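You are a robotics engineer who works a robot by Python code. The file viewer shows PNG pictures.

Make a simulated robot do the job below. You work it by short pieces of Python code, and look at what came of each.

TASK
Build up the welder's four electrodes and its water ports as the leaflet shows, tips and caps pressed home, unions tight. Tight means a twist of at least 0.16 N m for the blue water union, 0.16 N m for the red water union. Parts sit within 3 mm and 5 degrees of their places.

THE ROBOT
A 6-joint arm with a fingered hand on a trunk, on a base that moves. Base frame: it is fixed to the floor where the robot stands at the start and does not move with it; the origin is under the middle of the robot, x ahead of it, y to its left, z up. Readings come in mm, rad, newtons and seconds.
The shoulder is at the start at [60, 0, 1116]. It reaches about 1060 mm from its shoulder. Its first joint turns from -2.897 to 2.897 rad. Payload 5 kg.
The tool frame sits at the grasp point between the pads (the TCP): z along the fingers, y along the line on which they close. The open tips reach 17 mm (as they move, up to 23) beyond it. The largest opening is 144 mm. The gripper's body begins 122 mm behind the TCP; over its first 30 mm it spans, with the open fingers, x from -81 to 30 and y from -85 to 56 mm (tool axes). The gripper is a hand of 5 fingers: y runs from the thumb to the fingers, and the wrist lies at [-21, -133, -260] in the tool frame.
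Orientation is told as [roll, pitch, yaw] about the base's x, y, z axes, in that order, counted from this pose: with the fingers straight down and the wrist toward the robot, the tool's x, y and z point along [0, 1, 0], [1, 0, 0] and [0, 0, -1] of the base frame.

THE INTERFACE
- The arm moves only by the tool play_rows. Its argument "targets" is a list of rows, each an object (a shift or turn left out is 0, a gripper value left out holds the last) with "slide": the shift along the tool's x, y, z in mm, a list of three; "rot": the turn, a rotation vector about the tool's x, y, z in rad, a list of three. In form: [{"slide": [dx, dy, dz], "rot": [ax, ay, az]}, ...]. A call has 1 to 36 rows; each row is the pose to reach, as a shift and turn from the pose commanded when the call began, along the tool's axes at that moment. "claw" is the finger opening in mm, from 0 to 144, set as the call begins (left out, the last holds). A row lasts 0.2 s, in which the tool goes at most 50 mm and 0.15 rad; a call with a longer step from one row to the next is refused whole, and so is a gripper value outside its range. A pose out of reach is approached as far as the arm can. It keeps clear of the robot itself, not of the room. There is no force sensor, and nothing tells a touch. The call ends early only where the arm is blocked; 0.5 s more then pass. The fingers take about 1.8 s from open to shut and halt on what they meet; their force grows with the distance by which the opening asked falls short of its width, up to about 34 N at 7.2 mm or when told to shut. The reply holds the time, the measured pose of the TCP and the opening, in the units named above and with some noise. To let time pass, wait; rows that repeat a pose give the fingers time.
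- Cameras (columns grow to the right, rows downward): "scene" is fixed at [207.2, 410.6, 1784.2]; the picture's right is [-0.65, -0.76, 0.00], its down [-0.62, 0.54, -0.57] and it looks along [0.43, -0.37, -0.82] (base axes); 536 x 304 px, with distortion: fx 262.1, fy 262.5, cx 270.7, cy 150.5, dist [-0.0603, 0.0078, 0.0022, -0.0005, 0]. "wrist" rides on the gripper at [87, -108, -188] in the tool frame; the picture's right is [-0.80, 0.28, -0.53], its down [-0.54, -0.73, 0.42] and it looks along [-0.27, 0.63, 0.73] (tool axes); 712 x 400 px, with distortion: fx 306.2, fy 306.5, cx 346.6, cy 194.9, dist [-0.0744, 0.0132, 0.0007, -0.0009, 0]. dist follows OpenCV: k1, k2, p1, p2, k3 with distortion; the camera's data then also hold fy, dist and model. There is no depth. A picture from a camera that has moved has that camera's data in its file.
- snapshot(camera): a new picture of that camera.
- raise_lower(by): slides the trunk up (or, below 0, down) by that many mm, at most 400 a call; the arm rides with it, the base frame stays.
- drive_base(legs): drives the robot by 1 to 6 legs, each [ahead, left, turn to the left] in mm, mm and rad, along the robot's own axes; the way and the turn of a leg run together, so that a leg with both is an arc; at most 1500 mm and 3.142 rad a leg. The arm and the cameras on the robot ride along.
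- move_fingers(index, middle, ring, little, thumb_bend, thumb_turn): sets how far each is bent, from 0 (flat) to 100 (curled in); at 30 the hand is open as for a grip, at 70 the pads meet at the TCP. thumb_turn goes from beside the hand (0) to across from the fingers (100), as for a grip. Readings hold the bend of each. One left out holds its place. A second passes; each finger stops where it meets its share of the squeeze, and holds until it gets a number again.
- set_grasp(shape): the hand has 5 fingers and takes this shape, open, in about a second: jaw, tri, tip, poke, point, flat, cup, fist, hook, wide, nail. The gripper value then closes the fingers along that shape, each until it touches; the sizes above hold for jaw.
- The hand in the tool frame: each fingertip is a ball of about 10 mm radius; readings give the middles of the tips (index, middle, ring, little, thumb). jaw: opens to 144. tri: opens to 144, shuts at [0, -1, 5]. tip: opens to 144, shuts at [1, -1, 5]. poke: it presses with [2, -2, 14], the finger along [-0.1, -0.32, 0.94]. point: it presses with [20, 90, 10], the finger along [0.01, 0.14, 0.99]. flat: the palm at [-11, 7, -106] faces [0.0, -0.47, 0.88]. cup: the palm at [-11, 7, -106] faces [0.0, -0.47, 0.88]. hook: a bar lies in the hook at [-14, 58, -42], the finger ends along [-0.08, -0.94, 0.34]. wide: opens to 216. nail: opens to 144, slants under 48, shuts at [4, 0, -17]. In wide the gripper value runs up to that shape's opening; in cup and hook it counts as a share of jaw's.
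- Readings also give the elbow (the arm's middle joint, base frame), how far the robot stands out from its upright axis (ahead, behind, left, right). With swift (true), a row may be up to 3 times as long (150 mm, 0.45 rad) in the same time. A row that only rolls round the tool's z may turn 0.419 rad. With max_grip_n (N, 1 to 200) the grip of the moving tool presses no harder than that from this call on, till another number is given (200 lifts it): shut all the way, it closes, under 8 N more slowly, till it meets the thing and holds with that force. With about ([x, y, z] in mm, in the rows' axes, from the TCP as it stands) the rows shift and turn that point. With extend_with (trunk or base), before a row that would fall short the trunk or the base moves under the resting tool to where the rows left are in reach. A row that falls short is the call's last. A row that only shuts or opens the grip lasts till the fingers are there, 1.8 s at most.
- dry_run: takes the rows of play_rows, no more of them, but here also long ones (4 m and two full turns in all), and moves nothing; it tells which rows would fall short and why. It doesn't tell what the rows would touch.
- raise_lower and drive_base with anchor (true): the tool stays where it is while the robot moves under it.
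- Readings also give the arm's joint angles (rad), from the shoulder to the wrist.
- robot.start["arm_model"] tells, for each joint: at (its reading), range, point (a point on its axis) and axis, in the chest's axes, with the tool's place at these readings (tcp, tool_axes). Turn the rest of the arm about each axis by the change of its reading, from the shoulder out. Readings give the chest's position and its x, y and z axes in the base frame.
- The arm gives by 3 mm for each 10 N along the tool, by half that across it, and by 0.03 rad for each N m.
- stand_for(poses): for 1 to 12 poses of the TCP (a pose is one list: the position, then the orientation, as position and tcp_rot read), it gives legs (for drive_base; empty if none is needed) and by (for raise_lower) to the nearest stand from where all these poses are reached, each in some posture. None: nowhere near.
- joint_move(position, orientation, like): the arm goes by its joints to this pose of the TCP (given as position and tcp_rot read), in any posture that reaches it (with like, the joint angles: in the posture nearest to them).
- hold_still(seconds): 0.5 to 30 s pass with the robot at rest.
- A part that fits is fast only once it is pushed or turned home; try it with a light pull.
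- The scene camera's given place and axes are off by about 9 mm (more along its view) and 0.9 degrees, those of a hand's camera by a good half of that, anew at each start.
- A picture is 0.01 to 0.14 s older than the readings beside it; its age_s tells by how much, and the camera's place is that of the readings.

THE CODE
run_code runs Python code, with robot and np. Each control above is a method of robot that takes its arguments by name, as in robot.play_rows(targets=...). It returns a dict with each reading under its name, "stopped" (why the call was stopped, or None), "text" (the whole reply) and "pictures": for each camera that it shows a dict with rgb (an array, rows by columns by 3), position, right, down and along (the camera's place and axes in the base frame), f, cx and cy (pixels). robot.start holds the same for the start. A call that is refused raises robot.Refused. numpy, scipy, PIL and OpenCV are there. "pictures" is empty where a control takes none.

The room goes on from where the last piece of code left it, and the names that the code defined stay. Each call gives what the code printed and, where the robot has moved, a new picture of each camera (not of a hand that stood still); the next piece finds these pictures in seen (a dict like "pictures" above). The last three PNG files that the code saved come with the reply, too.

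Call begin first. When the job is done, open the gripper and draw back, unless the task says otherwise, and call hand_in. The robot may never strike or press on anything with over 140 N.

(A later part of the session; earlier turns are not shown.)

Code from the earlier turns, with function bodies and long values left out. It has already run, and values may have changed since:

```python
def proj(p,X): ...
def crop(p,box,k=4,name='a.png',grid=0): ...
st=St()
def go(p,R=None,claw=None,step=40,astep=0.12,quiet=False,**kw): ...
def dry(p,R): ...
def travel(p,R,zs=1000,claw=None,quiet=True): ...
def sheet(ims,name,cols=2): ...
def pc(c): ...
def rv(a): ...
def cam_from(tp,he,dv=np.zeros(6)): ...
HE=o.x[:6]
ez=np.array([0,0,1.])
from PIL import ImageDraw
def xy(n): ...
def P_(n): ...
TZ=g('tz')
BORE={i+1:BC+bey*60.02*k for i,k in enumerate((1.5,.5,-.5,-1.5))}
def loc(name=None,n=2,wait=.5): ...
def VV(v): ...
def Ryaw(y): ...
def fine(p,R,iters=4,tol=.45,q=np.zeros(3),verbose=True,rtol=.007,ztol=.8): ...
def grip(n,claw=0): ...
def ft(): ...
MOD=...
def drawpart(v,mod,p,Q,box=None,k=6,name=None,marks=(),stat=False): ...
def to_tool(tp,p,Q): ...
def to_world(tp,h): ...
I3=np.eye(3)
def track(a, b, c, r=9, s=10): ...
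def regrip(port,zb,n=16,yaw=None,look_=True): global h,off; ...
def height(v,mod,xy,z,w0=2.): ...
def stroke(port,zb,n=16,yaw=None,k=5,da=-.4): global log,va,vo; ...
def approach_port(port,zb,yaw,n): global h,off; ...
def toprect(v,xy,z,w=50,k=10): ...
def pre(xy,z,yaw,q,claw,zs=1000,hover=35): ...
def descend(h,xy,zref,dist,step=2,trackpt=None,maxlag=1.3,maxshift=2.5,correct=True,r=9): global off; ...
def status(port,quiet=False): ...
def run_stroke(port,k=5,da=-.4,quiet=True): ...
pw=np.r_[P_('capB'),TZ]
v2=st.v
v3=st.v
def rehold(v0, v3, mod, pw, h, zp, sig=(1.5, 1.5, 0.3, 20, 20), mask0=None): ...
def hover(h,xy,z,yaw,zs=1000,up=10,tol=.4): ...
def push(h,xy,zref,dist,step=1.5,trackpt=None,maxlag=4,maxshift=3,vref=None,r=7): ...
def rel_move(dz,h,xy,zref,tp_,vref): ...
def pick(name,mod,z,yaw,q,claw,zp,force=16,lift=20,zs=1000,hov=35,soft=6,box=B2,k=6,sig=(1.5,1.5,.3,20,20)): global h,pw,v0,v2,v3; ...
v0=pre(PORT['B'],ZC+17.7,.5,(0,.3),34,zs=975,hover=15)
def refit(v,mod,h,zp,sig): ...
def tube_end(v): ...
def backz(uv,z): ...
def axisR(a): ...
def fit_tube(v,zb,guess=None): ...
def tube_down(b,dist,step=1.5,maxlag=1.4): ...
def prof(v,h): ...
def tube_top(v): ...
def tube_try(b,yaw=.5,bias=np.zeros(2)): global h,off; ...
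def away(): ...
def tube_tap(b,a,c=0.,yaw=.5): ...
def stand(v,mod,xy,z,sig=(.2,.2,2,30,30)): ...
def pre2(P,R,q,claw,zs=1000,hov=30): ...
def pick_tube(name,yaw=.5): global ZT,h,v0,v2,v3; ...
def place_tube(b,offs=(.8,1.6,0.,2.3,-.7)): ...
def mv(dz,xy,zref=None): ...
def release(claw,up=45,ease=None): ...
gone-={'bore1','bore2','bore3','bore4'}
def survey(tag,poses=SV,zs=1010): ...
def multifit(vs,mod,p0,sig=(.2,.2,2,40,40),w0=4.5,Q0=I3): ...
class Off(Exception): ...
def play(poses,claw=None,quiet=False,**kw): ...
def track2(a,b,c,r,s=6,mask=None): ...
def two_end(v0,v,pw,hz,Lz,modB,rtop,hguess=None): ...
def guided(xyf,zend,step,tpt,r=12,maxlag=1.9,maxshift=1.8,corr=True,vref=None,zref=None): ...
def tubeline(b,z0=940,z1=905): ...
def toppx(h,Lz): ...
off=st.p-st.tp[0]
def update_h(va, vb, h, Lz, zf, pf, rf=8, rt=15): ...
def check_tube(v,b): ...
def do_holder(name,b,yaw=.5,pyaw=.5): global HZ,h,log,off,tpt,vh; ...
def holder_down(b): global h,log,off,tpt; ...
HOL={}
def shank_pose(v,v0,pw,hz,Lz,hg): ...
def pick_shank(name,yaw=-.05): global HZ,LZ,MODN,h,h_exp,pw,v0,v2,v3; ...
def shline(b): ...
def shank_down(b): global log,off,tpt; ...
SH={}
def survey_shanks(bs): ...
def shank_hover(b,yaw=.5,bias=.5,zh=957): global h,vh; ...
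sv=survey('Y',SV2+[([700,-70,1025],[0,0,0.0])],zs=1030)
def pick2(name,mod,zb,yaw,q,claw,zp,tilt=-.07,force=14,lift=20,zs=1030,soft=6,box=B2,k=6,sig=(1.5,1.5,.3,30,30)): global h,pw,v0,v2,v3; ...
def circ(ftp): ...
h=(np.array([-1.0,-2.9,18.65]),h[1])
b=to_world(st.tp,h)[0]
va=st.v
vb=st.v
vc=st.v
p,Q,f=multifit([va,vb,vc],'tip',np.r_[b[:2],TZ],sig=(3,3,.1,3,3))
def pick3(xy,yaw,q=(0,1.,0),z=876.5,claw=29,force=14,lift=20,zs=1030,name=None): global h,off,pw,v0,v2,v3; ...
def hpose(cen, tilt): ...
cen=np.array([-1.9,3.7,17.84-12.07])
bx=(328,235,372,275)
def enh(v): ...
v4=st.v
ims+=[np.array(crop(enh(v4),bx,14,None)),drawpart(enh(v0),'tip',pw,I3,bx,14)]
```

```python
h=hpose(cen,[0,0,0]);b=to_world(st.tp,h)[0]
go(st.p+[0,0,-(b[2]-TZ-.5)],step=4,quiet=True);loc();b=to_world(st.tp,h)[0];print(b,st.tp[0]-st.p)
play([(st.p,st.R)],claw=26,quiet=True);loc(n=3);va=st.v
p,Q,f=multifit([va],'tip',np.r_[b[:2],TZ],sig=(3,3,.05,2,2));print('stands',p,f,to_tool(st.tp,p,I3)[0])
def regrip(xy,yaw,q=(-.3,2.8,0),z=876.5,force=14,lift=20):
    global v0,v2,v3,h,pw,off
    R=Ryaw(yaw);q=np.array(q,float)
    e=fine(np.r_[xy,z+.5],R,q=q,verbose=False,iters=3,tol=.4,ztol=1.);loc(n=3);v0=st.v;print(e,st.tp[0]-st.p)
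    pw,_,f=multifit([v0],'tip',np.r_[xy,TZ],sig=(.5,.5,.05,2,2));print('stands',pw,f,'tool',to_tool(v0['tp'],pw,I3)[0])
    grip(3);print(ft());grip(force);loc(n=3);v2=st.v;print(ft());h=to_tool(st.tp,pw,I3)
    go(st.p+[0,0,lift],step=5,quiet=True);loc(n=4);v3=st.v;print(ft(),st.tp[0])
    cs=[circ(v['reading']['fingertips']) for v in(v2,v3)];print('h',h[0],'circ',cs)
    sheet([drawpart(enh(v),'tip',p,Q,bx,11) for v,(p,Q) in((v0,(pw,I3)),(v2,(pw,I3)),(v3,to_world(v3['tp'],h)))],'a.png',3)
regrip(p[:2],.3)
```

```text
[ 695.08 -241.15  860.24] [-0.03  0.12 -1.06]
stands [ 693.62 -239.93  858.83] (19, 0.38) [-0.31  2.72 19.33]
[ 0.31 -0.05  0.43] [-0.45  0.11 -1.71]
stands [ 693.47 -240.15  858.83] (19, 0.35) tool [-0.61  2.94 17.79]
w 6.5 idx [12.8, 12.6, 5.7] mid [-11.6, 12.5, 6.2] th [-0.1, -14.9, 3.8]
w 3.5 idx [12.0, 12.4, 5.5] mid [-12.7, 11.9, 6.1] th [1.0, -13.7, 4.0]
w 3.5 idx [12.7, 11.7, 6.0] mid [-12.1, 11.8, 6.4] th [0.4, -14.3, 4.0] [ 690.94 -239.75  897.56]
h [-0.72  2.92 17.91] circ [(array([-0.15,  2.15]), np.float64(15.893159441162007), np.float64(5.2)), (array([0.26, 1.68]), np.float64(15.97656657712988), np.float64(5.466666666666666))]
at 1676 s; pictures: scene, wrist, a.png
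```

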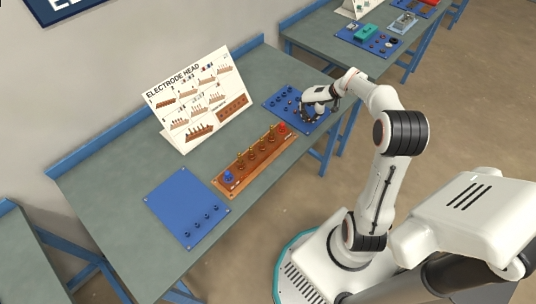

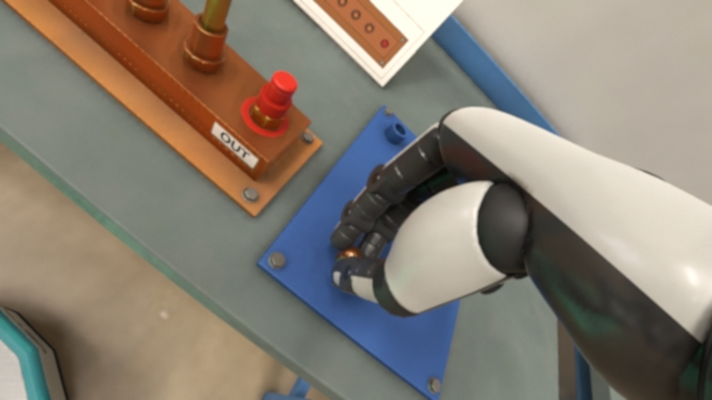

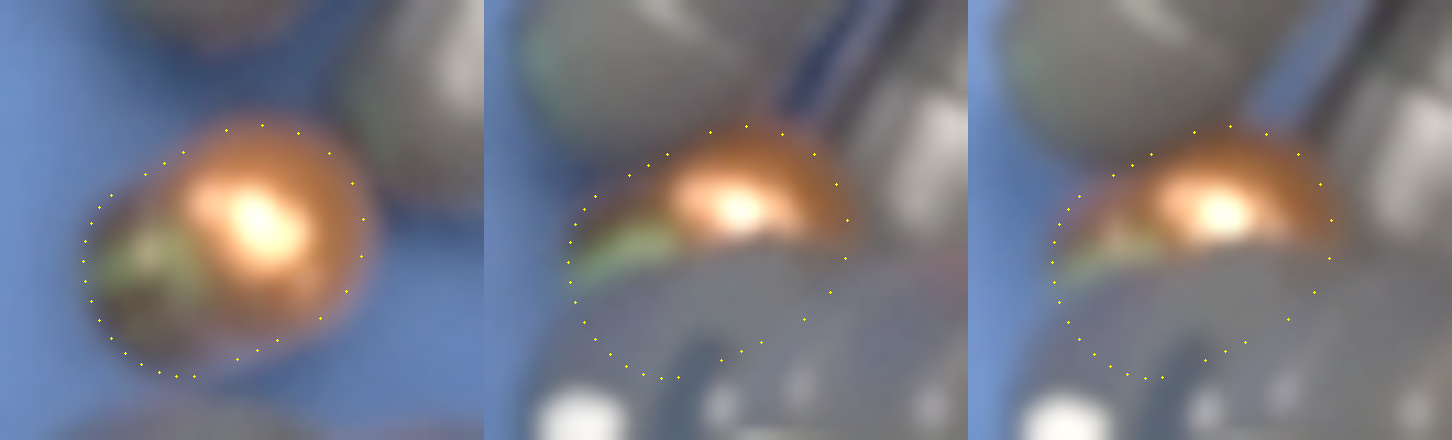

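```python
h=(np.array([-.4,2.5,17.9]),h[1])
def look_shank(b,yaw=.5):
    m,Lz=('slT',82.8) if b in(1,4) else('ssT',62.8);top=901.4+Lz
    vs=[];R=Ryaw(yaw)
    for d,yw,zs in(((8,-32,0),yaw,1030),((30,-8,0),yaw-.35,0),((16,-16,0),yaw,0)):
        P=np.r_[BORE[b],max(top+26,1012 if b==3 else 0)]+d
        travel(P,Ryaw(yw),zs=max(zs,P[2]));loc(n=3);vs.append(st.v)
    for nm,V_ in(('near',vs),('all',vs+sv)):
        p,Q,f=multifit(V_,m,np.r_[HOL[b][:2],901.4],sig=(.3,.3,.5,15,15),w0=3.);T=p+Q[:,2]*Lz;print(nm,'bottom',p-np.r_[BORE[b],0],'top',T-np.r_[BORE[b],0],'tilt',Q[:2,2]*1000,f)
    ims=[]
    for v in vs:
        u=proj(VV(v),T+[0,0,-15]);ims.append(drawpart(v,m,p,Q,(int(u[0])-40,int(u[1])-40,int(u[0])+40,int(u[1])+40),6))
    sheet(ims,'a.png',3);return T,Q[:,2]
T,ax=look_shank(1);print(ft(),circ(st.last['fingertips']))
```

```text
near bottom [ -0.1    0.14 901.33] top [  0.98  -0.46 984.12] tilt [12.99 -7.19] (57, 0.3)
all bottom [  0.19  -0.09 901.41] top [  1.05  -0.27 984.21] tilt [10.4  -2.11] (171, 0.28)
w 2.8 idx [12.7, 11.7, 6.0] mid [-12.1, 11.8, 6.4] th [0.4, -12.8, 4.0] (array([0.26, 2.61]), np.float64(15.406873262652256), np.float64(5.466666666666666))
at 1683 s; pictures: scene, wrist, a.png
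```

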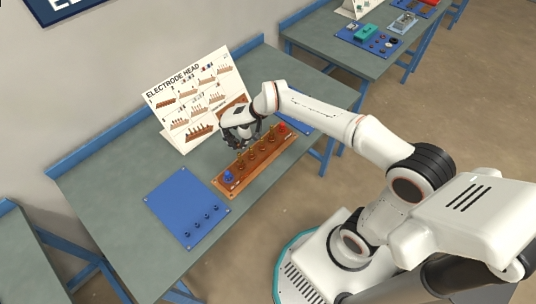

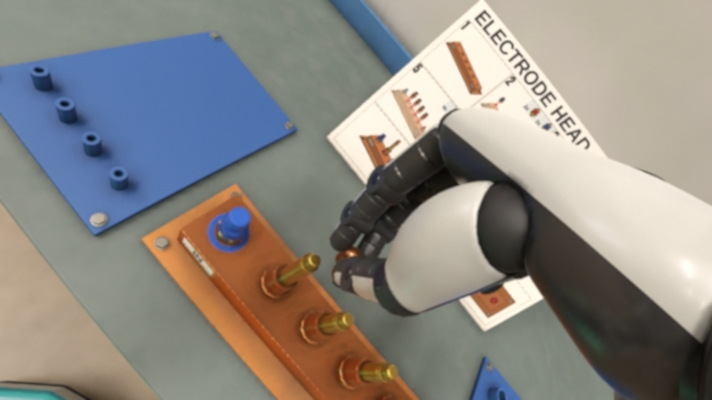

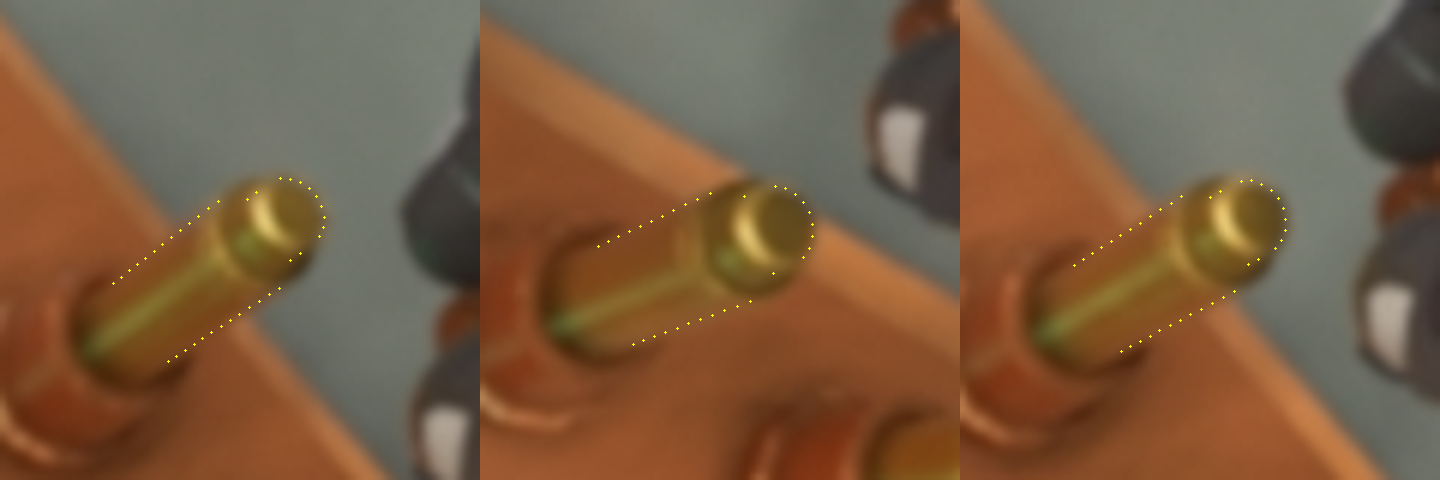

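```python
xy=T[:2].copy();zt=T[2]
vh=hover(h,xy,zt+3,.5,zs=1012,up=6,tol=.35);off=st.p-st.tp[0]
tp_=toppx(h,15)
def lower(xy,zt,dist,step=1.5,maxlag=2.5):
    d=0;log=[st.v]
    while d<dist-1e-6:
        b=to_world(st.tp,h)[0];e=xy-b[:2];c=e*np.clip(1-.3/(abs(e)+1e-6),0,1)*.8 if b[2]>zt+.5 else e*0
        s_=min(step,dist-d);d+=s_;go(st.p+[c[0],c[1],-s_],quiet=True,step=2.5);loc();b=to_world(st.tp,h)[0];lag=st.tp[0]-(st.p-off);log.append(st.v)
        print(' bottom',b-np.r_[xy,zt],'lag',lag,'shift',track(vh,st.v,tp_,6),'w',st.last['width'])
        if lag[2]>maxlag: break
    return log
log=lower(xy,zt,15)
sheet([np.array(crop(enh(v),(300,225,380,305),5,None)) for v in (log[0],log[len(log)//2],log[-1])],'a.png',3)
```

```text
hover e [-0.23  0.52 -0.32] (291, 0.12, array([0.18, 0.15, 0.26]))
 bottom [-0.05 -0.69  1.82] lag [-0.28 -0.34 -0.  ] shift (array([0., 0.]), 1.0) w 2.7
 bottom [-0.09  0.37  0.42] lag [-0.31  0.4   0.09] shift (array([0.25, 0.  ]), 1.0) w 3.0
 bottom [ 0.31  0.94 -0.8 ] lag [0.08 0.98 0.37] shift (array([0., 0.]), 1.0) w 3.0
 bottom [ 0.17  0.72 -1.16] lag [-0.07  0.76  1.51] shift (array([0., 0.]), 1.0) w 3.0
 bottom [ 0.01  0.38 -1.44] lag [-0.25  0.4   2.73] shift (array([0.25, 0.  ]), 0.99) w 3.0
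at 1694 s; pictures: scene, wrist, a.png
```

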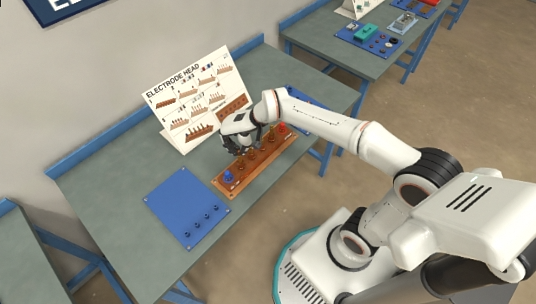

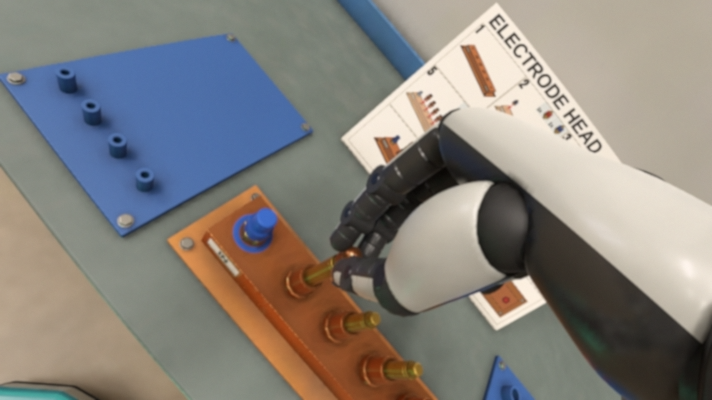

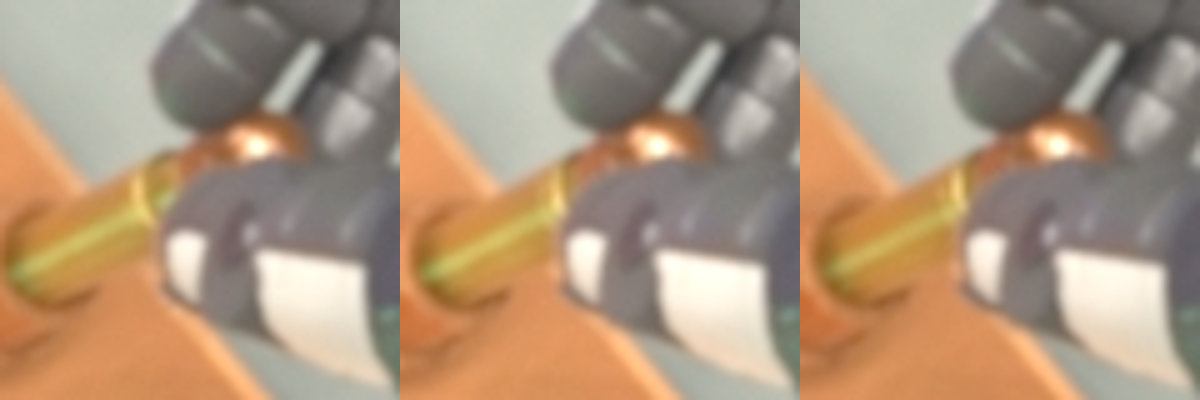

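```python
go(st.p+[0,-.5,5],quiet=True,step=3);loc(n=4);b=to_world(st.tp,h)[0];print(b-np.r_[xy,zt],st.tp[0]-(st.p-off))
v=st.v
p,Q,f=multifit([v],'slT',np.r_[HOL[1][:2],901.4],sig=(.2,.2,.2,15,15),w0=2.5);print(p+Q[:,2]*82.8-np.r_[xy,zt],f)
bx2=(312,238,372,288)
p0=T-ax*82.8;Q0=rv(np.cross(ez,ax))
sheet([drawpart(enh(v),'slT',p0,Q0,bx2,12),drawpart(enh(v),'tip',*to_world(v['tp'],h),bx2,12)],'a.png',2)
print(circ(st.last['fingertips']))
```

```text
[-0.22  0.18 -0.72] [-0.46  0.71 -1.54]
[-1.33 -0.12 -0.01] (12, 0.19)
(array([0.28, 2.6 ]), np.float64(15.39941236157115), np.float64(5.0))
at 1695 s; pictures: scene, wrist, a.png
```

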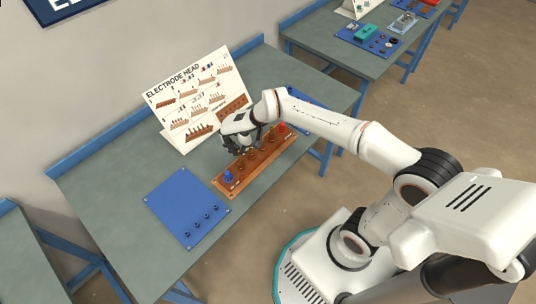

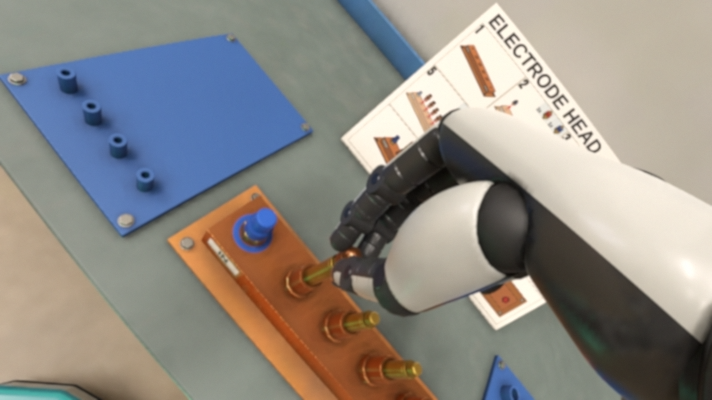

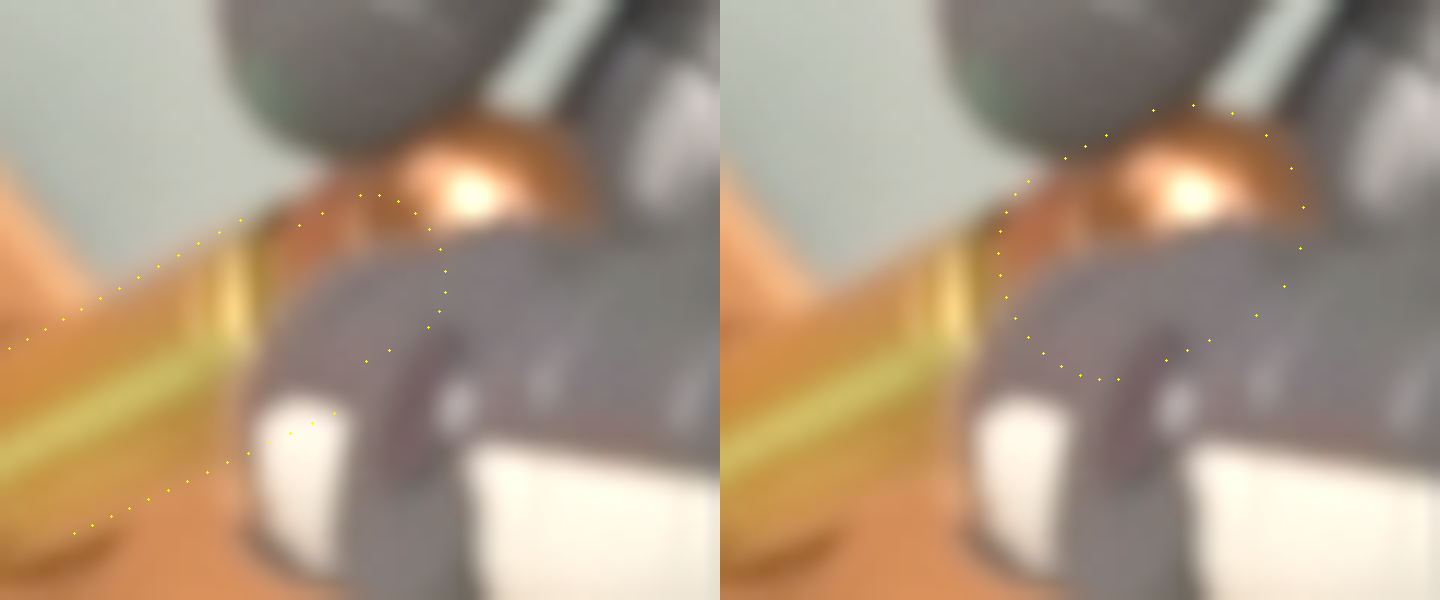

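```python
for i in range(2):
    go(st.p+[0,0,1.5],quiet=True,step=3);loc(n=3);b=to_world(st.tp,h)[0];print(b-np.r_[xy,zt],st.tp[0]-(st.p-off),np.array(st.v['reading']['position'])-st.p,track(vh,st.v,tp_,6))
    if (st.tp[0]-(st.p-off))[2]<-2.4: break
v=st.v
p,Q,f=multifit([v],'slT',np.r_[HOL[1][:2],901.4],sig=(.2,.2,.2,15,15),w0=2.5);print(p+Q[:,2]*82.8-np.r_[xy,zt],f)
sheet([drawpart(enh(v),'slT',p0,Q0,bx2,12),drawpart(enh(v),'tip',*to_world(v['tp'],h),bx2,12)],'a.png',2)
```

```text
[-0.4   0.01  1.66] [-0.63  0.55 -0.66] [-0.64  0.94 -2.26] (array([0., 0.]), 1.0)
[-0.59  1.09  2.78] [-0.83  1.63 -1.05] [ 0.56  1.04 -2.86] (array([0., 0.]), 1.0)
[-1.19  0.92 -0.01] (11, 0.2)
at 1697 s; pictures: scene, wrist, a.png
```

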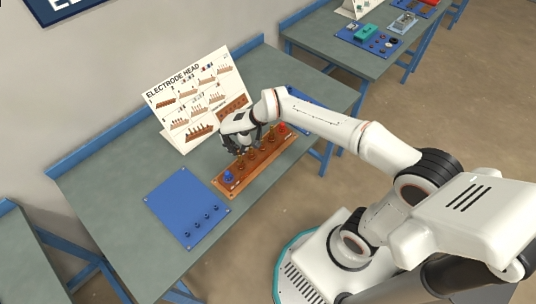

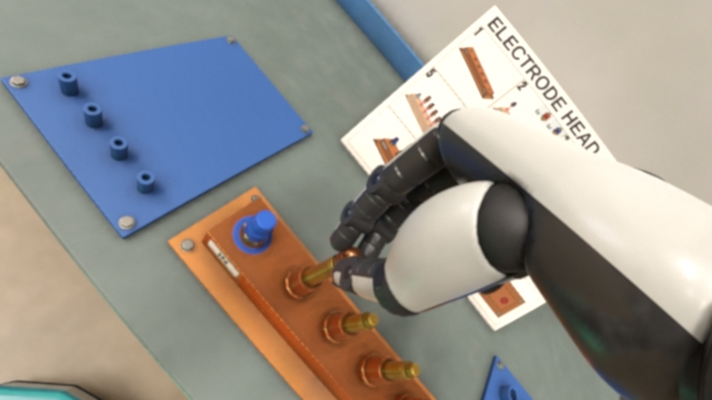

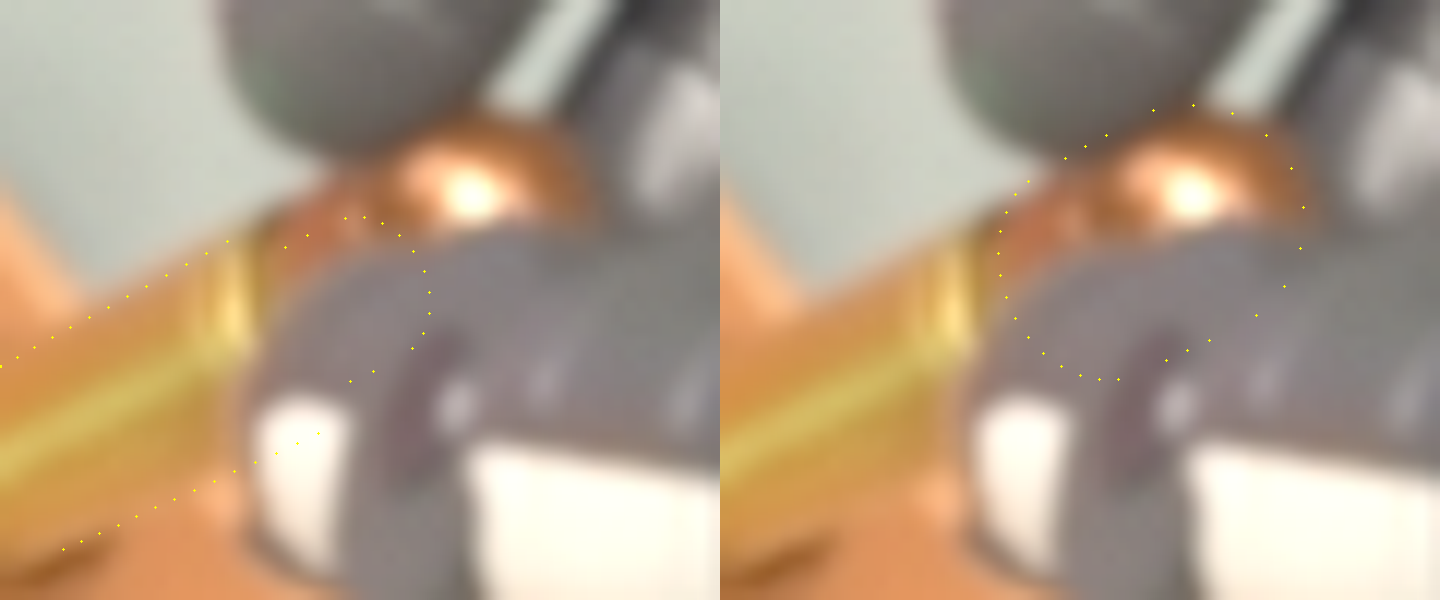

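```python
go(st.p+[.4,-.7,-2],quiet=True,step=2);loc();b=to_world(st.tp,h)[0];print(b-np.r_[xy,zt],st.tp[0]-(st.p-off))
for i in range(4):
    go(st.p+[0,0,-1.3],quiet=True,step=2);loc(n=3);b=to_world(st.tp,h)[0];lag=st.tp[0]-(st.p-off);print(b-np.r_[xy,zt],lag)
    if lag[2]>.9: break
def rings(v,xy,zs_,r,box,k):
    im=crop(enh(v),box,k,None);d=ImageDraw.Draw(im);c,R=cam_from(v['tp'],HE);a0=np.arctan2(c[1]-xy[1],c[0]-xy[0])
    for z,col in zip(zs_,[(255,0,0),(0,255,0),(0,255,255),(255,0,255)]):
        a=a0+np.linspace(-1.6,1.6,17);X=np.c_[xy[0]+r*np.cos(a),xy[1]+r*np.sin(a),np.full(17,z)]
        for u in (pc((X-c)@R)-box[:2]+.5)*k: d.ellipse([u[0]-1.5,u[1]-1.5,u[0]+1.5,u[1]+1.5],fill=col)
    return np.array(im)
for it in MOD['slT']: print(it[0],[round(float(a[-1]),2) for a in it[2:] if hasattr(a,'shape')],it[-1] if isinstance(it[-1],str) else '')
sheet([rings(vh,xy,[970,975,980,985],7.5,bx2,12),rings(st.v,xy,[970,975,980,985],7.5,bx2,12)],'a.png',2)
```

```text
[0.32 0.18 1.18] [-0.31  1.42 -0.65]
[ 0.28 -0.12  0.41] [-0.33  1.12 -0.11]
[ 0.19 -0.29 -0.81] [-0.45  0.93 -0.04]
[-0.11 -0.36 -0.83] [-0.75  0.87  1.25]
y [0.0, 0.0, 30.0, 72.0, 7.52] 
c [0.0, 0.0, 82.8, 5.15] far
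y [0.0, 0.0, 75.0, 81.0, 5.2]
at 1702 s; pictures: scene, wrist, a.png
```

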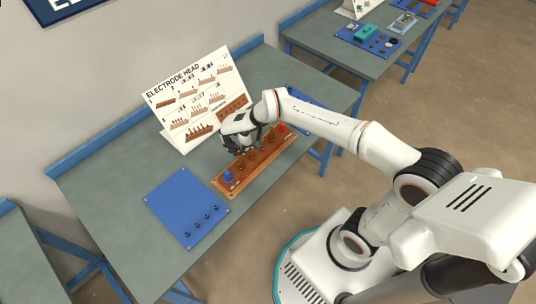

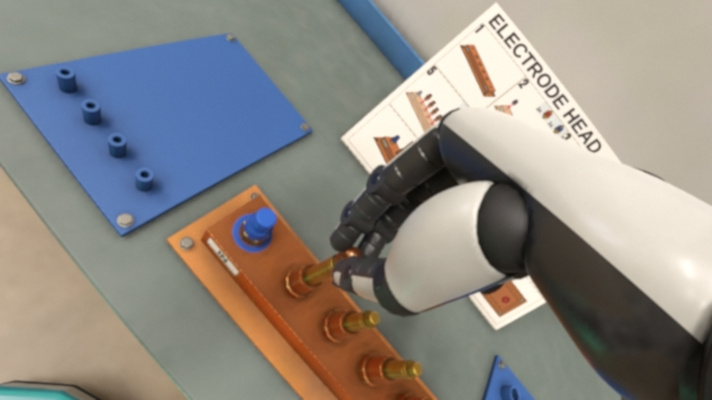

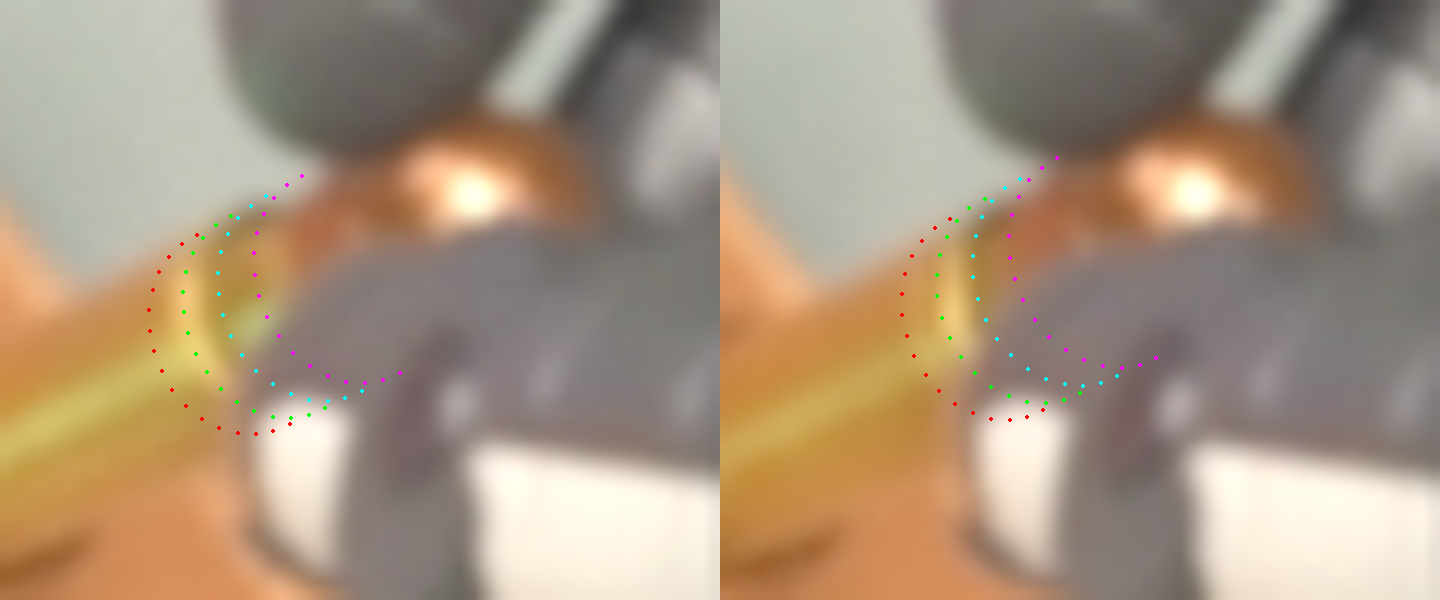

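```python
grip(26);loc();b=to_world(st.tp,h)[0];print(b-np.r_[xy,zt],st.tp[0]-(st.p-off),ft(),track(vh,st.v,tp_,6))
def press(xy,zt,dist,step=1.5,maxlag=8,maxshift=2):
    d=0;log=[st.v]
    while d<dist-1e-6:
        s_=min(step,dist-d);d+=s_;go(st.p+[0,0,-s_],quiet=True,step=2.5);loc();b=to_world(st.tp,h)[0];lag=st.tp[0]-(st.p-off);log.append(st.v);sh=track(vh,st.v,tp_,6)
        print(' bottom',b-np.r_[xy,zt],'lag',lag,'shift',sh,'w',st.last['width'])
        if lag[2]>maxlag or np.linalg.norm(sh[0])>maxshift: break
    return log
log=press(xy,zt,18)
sheet([rings(v,xy,[970,975,980,985],7.5,bx2,8) for v in (log[0],log[len(log)//2],log[-1])],'a.png',3)
```

```text
[-0.07 -0.45 -1.34] [-0.71  0.79  0.74] w 2.6 idx [12.0, 9.5, 5.6] mid [-11.6, 12.4, 5.0] th [0.4, -12.8, 4.0] (array([ 0.25, -0.75]), 0.99)
 bottom [-0.04 -0.36 -1.61] lag [-0.7   0.86  1.96] shift (array([ 0.25, -0.75]), 0.99) w 2.6
 bottom [ 0.53 -1.01 -2.07] lag [-0.15  0.22  3.  ] shift (array([ 0.25, -0.75]), 0.99) w 2.6
 bottom [ 0.61 -0.94 -3.07] lag [-0.1   0.29  3.5 ] shift (array([ 0.25, -0.75]), 0.99) w 2.6
 bottom [ 0.76 -1.05 -3.71] lag [0.04 0.16 4.35] shift (array([ 0.5 , -0.75]), 0.99) w 2.4
 bottom [ 0.98 -1.03 -4.47] lag [0.25 0.17 5.09] shift (array([ 0.5 , -0.75]), 0.99) w 2.4
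 bottom [ 0.51 -0.98 -7.29] lag [-0.19  0.24  3.78] shift (array([ 0.25, -0.75]), 0.99) w 2.4
 bottom [ 0.62 -0.91 -7.71] lag [-0.11  0.31  4.85] shift (array([ 0.5 , -0.75]), 0.99) w 2.4
 bottom [ 0.66 -0.58 -7.84] lag [-0.12  0.64  6.21] shift (array([ 0.5 , -0.75]), 0.99) w 3.0
 bottom [ 0.62 -0.29 -8.18] lag [-0.19  0.91  7.37] shift (array([ 0.5 , -0.75]), 0.99) w 3.0
 bottom [ 1.1  -0.48 -8.29] lag [0.27 0.72 8.76] shift (array([ 0.5 , -1.25]), 0.99) w 2.3
at 1713 s; pictures: scene, wrist, a.png
```

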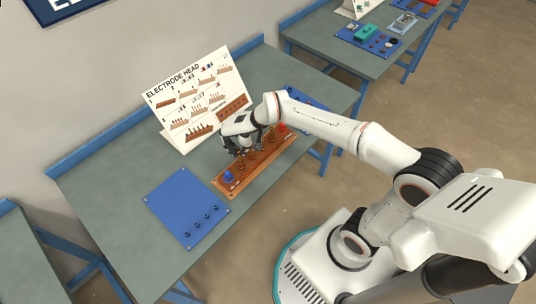

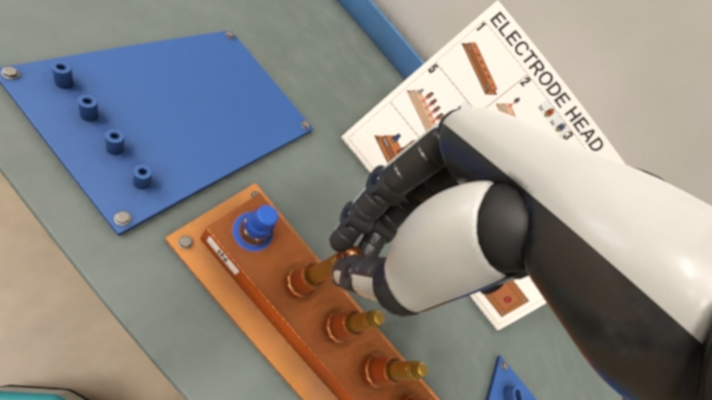

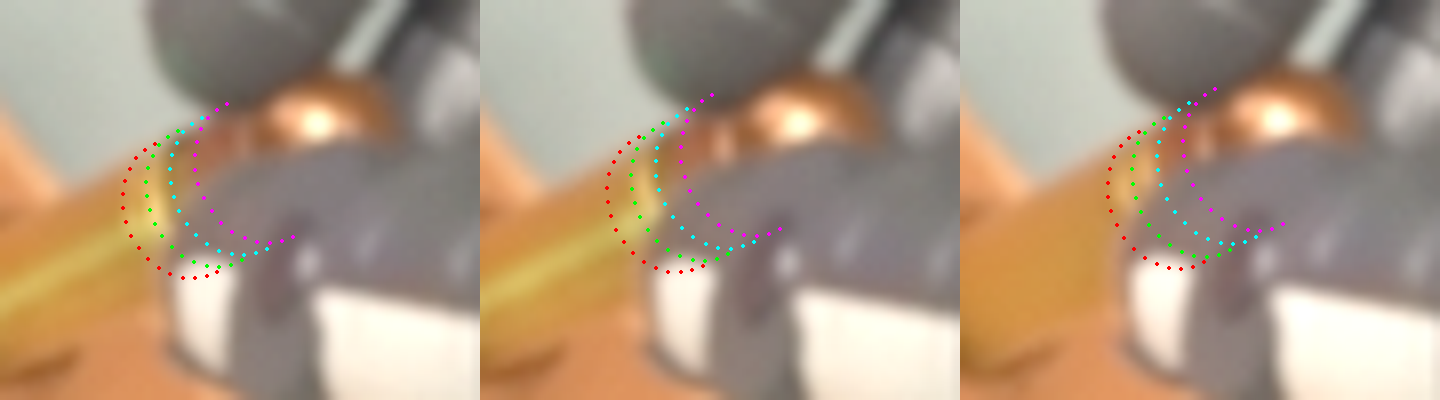

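```python
go(st.p+[0,0,7.6],quiet=True,step=3);loc();b=to_world(st.tp,h)[0];print(b-np.r_[xy,zt],st.tp[0]-(st.p-off))
play([(st.p,st.R)],claw=29,quiet=True);loc(n=3);va=st.v
go(st.p+[0,0,22],step=8,quiet=True);loc(n=3);vb=st.v
go(st.p+[14,-16,0],step=10,quiet=True);loc(n=3);vc=st.v
p,Q,f=multifit([va,vb,vc],'tip',np.r_[xy,zt-7],sig=(1.5,1.5,2,10,10),w0=3.);print(p-np.r_[BORE[1],0],Q[:2,2]*1000,f)
ims=[]
for v in (va,vb,vc):
    u=proj(VV(v),p);ims.append(drawpart(v,'tip',p,Q,(int(u[0])-35,int(u[1])-35,int(u[0])+35,int(u[1])+35),7))
sheet(ims,'a.png',3)
```

```text
[ 0.31 -1.66 -7.49] [-0.39 -0.42  1.98]
[  0.65  -0.75 977.32] [0.15 0.26] (49, 0.13)
at 1719 s; pictures: scene, wrist, a.png
```

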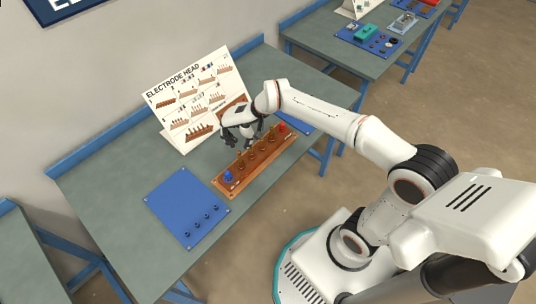

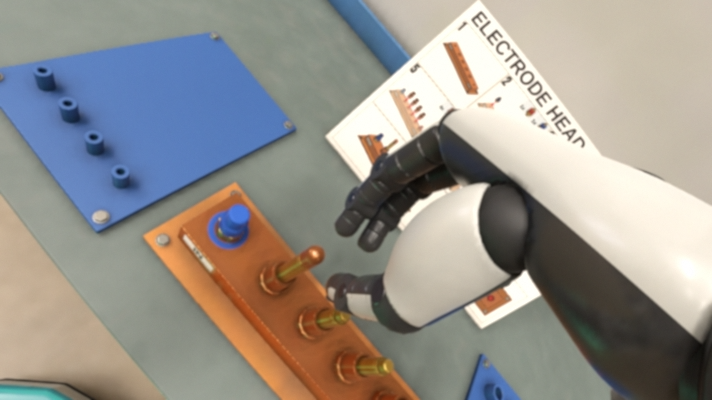

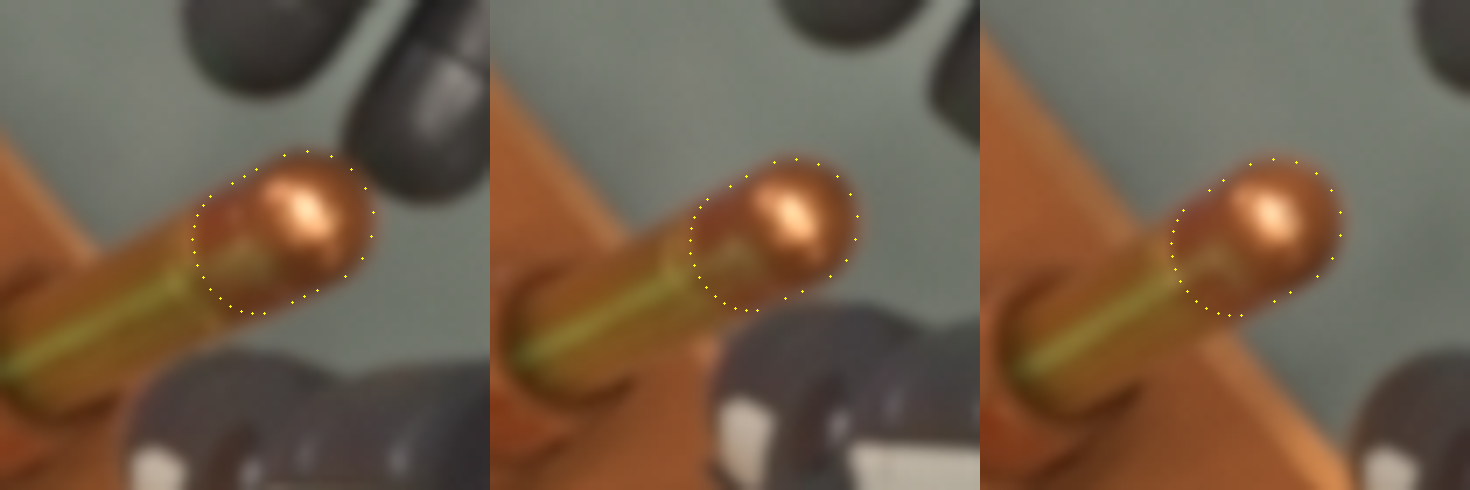

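```python
TIP={1:p.copy()}
def pick4(name,yaw=.3,q=(-.1,2.3,0),z=876.5,claw=27,force=14,lift=20,zs=1030):
    global v0,v2,v3,h,pw,off
    xy=P_(name);R=Ryaw(yaw);q=np.array(q,float);P=np.r_[xy,z]
    t=dry(P-R@q,R);assert t.startswith('every'),t
    travel(P-R@q+[0,0,30],R,zs=zs,claw=claw);fine(P+[0,0,30],R,q=q,iters=1,verbose=False,tol=.8,ztol=1.5);va=st.v
    go(st.p+[0,0,-26],step=10,quiet=True);e=fine(P+[0,0,4],R,q=q,verbose=False,iters=3);vb=st.v;off=st.p-st.tp[0]
    gone.add(name)
    pw,_,f=multifit([va,vb],'tip',np.r_[xy,TZ],sig=(1,1,.1,3,3));print('stands',pw,pw[:2]-xy,f)
    for i in range(5):
        dz=st.tp[0][2]-z;e=pw[:2]-(st.tp[0]+st.tp[1]@q)[:2]
        if dz<.35 and np.linalg.norm(e)<.55: break
        c=e*np.clip(1-.25/(abs(e)+1e-6),0,1)*.8
        go(st.p+[c[0],c[1],-np.clip(dz,0,2.)],step=2,quiet=True);loc();lag=st.tp[0]-(st.p-off);print(' z',round(st.tp[0][2],2),'lag',lag,'e',pw[:2]-(st.tp[0]+st.tp[1]@q)[:2])
        if lag[2]>1.5: break
    v0=st.v;print('tool',to_tool(v0['tp'],pw,I3)[0])
    grip(3);print(ft());grip(force);loc(n=3);v2=st.v;print(ft());h=to_tool(st.tp,pw,I3)
    go(st.p+[0,0,lift],step=5,quiet=True);loc(n=4);v3=st.v;print(ft(),st.tp[0])
    cs=[circ(v['reading']['fingertips']) for v in(v2,v3)];print('h',h[0],'circ',cs)
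    sheet([drawpart(enh(v),'tip',p,Q,bx,11) for v,(p,Q) in((v0,(pw,I3)),(v2,(pw,I3)),(v3,to_world(v3['tp'],h)))],'a.png',3)
pick4('t2')
```

```text
stands [ 786.24 -244.68  858.83] [ 0.12 -0.09] (29, 0.2)
 z 878.68 lag [ 1.2  -0.3   0.49] e [-0.93  0.21]
 z 876.41 lag [ 0.66 -0.24  0.22] e [0.16 0.15]
tool [-0.05  2.58 17.56]
w 6.5 idx [12.1, 12.9, 6.4] mid [-11.7, 12.9, 6.9] th [-0.2, -16.5, 4.4]
w 5.8 idx [12.3, 11.9, 5.2] mid [-12.8, 11.9, 5.7] th [-0.5, -14.2, 3.5]
w 5.8 idx [12.3, 11.9, 5.2] mid [-12.8, 11.9, 5.7] th [-0.5, -14.2, 3.5] [ 784.22 -244.46  895.51]
h [-0.11  2.56 17.62] circ [(array([-0.25,  1.87]), np.float64(16.068036926616838), np.float64(4.8)), (array([-0.25,  1.87]), np.float64(16.068036926616838), np.float64(4.8))]
at 1735 s; pictures: scene, wrist, a.png
```

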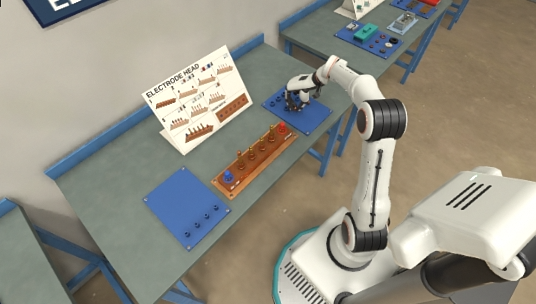

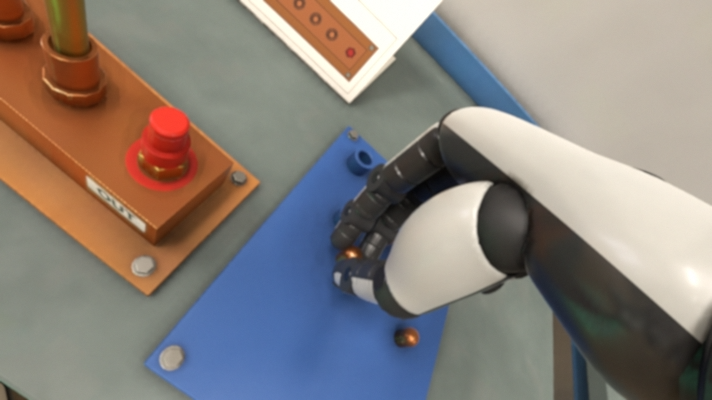

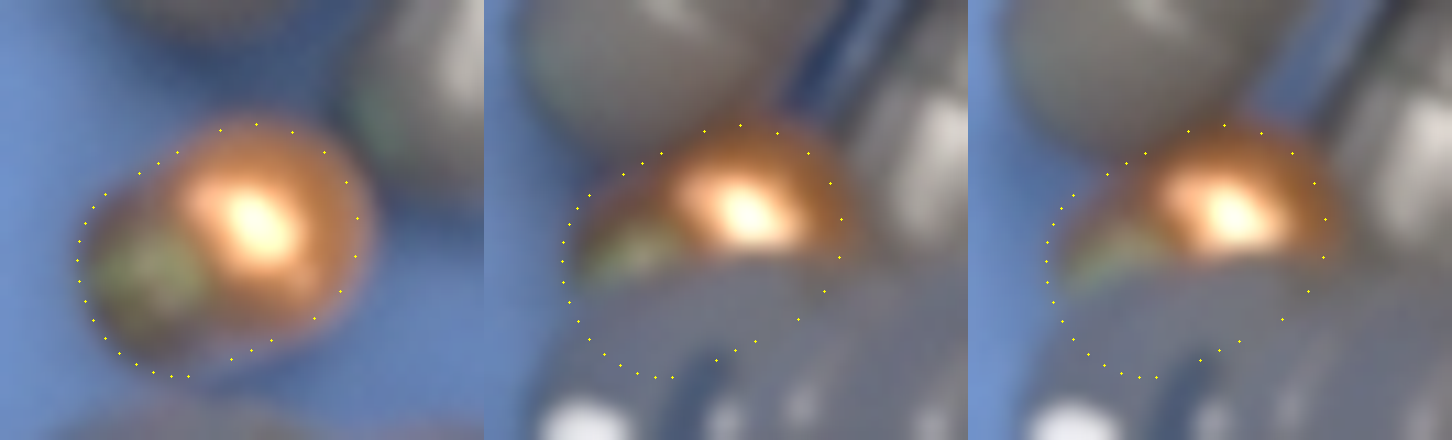

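```python
h=(np.array([-.15,2.3,17.6]),h[1])
T,ax=look_shank(2);print(SH[2][0]-np.r_[BORE[2],0],ft(),circ(st.last['fingertips']))
xy=T[:2].copy();zt=T[2]
vh=hover(h,xy,zt+3,.5,zs=992,up=6,tol=.4);off=st.p-st.tp[0]
tp_=toppx(h,15)
def lower(xy,zt,dist,step=1.5,maxlag=2.):
    d=0;log=[st.v]
    while d<dist-1e-6:
        b=to_world(st.tp,h)[0];e=xy-b[:2];c=e*np.clip(1-.35/(abs(e)+1e-6),0,1)*.5 if b[2]>zt+.2 else e*0
        s_=min(step,dist-d);d+=s_;go(st.p+[c[0],c[1],-s_],quiet=True,step=2.5);loc();b=to_world(st.tp,h)[0];lag=st.tp[0]-(st.p-off);log.append(st.v)
        print(' bottom',b-np.r_[xy,zt],'lag',lag,'shift',track(vh,st.v,tp_,6),'w',st.last['width'])
        if lag[2]>maxlag: break
    return log
log=lower(xy,zt,15)
sheet([rings(v,xy,zt+np.array([-14,-9,-4,1]),7.5,bx2,8) for v in (log[0],log[len(log)//2],log[-1])],'b.png',3)
```

```text
near bottom [ -0.24  -0.21 901.32] top [  0.19  -0.04 964.12] tilt [6.84 2.75] (39, 0.2)
all bottom [ -0.24  -0.2  901.46] top [  0.16   0.21 964.26] tilt [6.37 6.64] (105, 0.33)
[  0.33   0.44 964.02] w 6.3 idx [13.0, 11.5, 5.3] mid [-12.6, 12.1, 5.2] th [-0.4, -14.0, 3.5] (array([-0.03,  2.08]), np.float64(16.079567234129332), np.float64(4.666666666666667))
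hover e [-0.15  0.35 -0.45] (269, 0.18, array([0.18, 0.17, 0.26]))
 bottom [ 0.11 -0.66  1.74] lag [-0.03 -0.31 -0.2 ] shift (array([0., 0.]), 1.0) w 6.1
 bottom [ 0.22  0.16 -0.04] lag [ 0.08  0.34 -0.49] shift (array([0., 0.]), 1.0) w 6.2
 bottom [-0.07 -0.08 -1.08] lag [-0.23  0.1  -0.03] shift (array([0.25, 0.25]), 0.99) w 5.7
 bottom [-0.5  -0.08 -2.  ] lag [-0.7   0.13  0.55] shift (array([ 0. , -0.5]), 0.99) w 6.5
 bottom [-0.17 -0.32 -2.35] lag [-0.36 -0.12  1.7 ] shift (array([ 0.25, -0.5 ]), 0.99) w 6.5
 bottom [-0.28 -0.21 -2.77] lag [-0.49 -0.02  2.77] shift (array([ 0.5, -0.5]), 0.99) w 6.5
at 1755 s; pictures: scene, wrist, a.png, b.png
```

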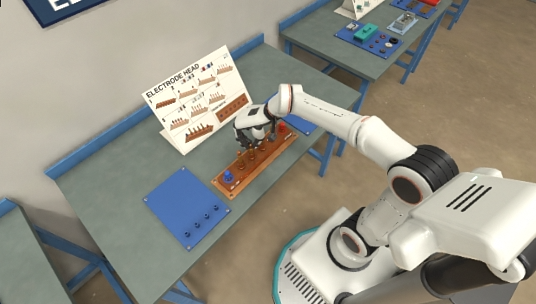

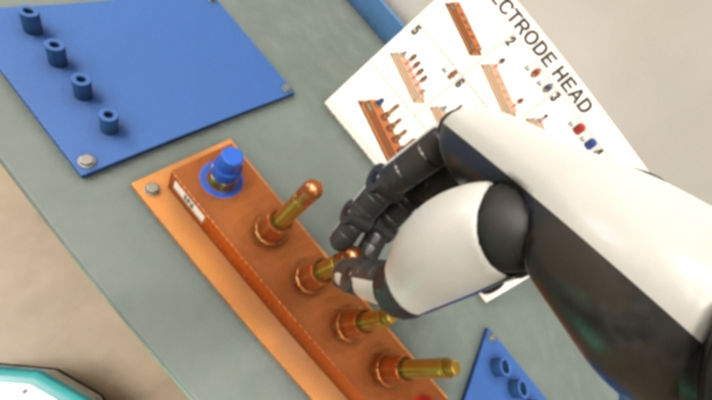

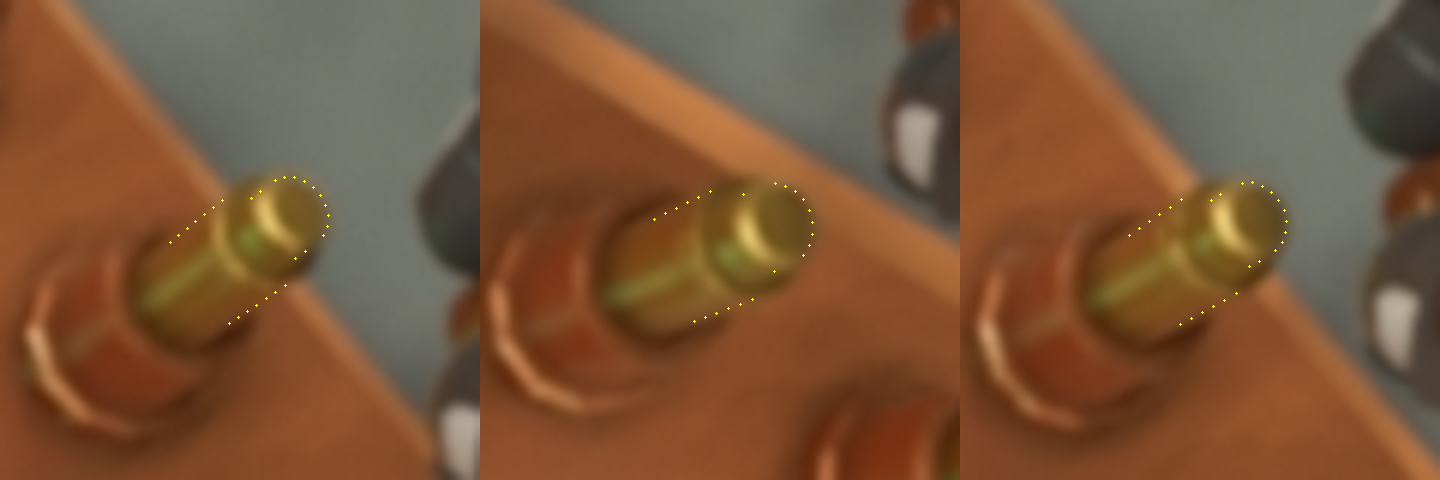

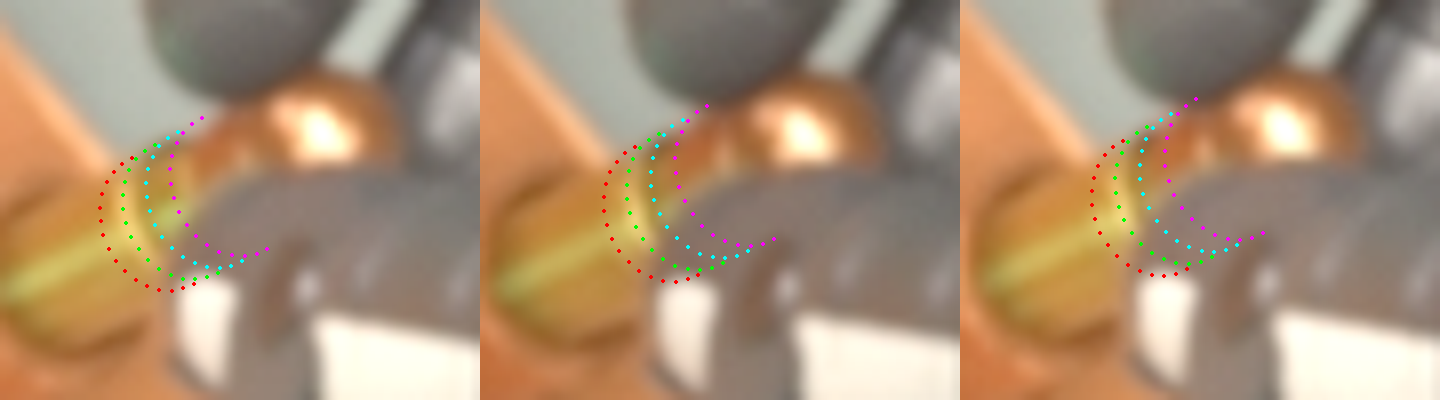

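```python
grip(26);loc();b=to_world(st.tp,h)[0];print(b-np.r_[xy,zt],st.tp[0]-(st.p-off),ft(),track(vh,st.v,tp_,6))
log=press(xy,zt,18,maxshift=2.5)
sheet([rings(v,xy,zt+np.array([-14,-9,-4,1]),7.5,bx2,8) for v in (log[0],log[len(log)//2],log[-1])],'b.png',3)
```

```text
[-0.38 -0.03 -2.7 ] [-0.6   0.16  2.85] w 4.6 idx [12.8, 9.8, 5.7] mid [-12.3, 11.4, 4.9] th [0.4, -12.2, 4.3] (array([ 0.25, -1.5 ]), 0.97)
 bottom [-0.09 -0.11 -3.34] lag [-0.31  0.08  3.7 ] shift (array([ 0.25, -1.75]), 0.96) w 4.4
 bottom [-0.01 -0.16 -4.12] lag [-0.24  0.01  4.42] shift (array([ 0.25, -1.75]), 0.96) w 4.4
 bottom [ 0.07 -0.06 -4.6 ] lag [-0.19  0.11  5.44] shift (array([ 0.5, -1.5]), 0.97) w 4.4
 bottom [ 0.5  -0.16 -5.22] lag [0.25 0.01 6.32] shift (array([ 0.5, -1.5]), 0.97) w 4.5
 bottom [ 0.5   0.04 -8.42] lag [0.26 0.22 4.62] shift (array([ 0.5, -1.5]), 0.97) w 4.3
 bottom [ 1.   -0.01 -8.66] lag [0.75 0.16 5.88] shift (array([ 0.5, -1.5]), 0.97) w 4.3
 bottom [ 0.99 -0.08 -9.02] lag [0.65 0.08 7.01] shift (array([ 0.75, -1.5 ]), 0.97) w 4.2
 bottom [ 0.56 -0.17 -9.64] lag [ 0.22 -0.01  7.89] shift (array([ 1.5, -3. ]), 0.98) w 4.7
at 1764 s; pictures: scene, wrist, b.png
```

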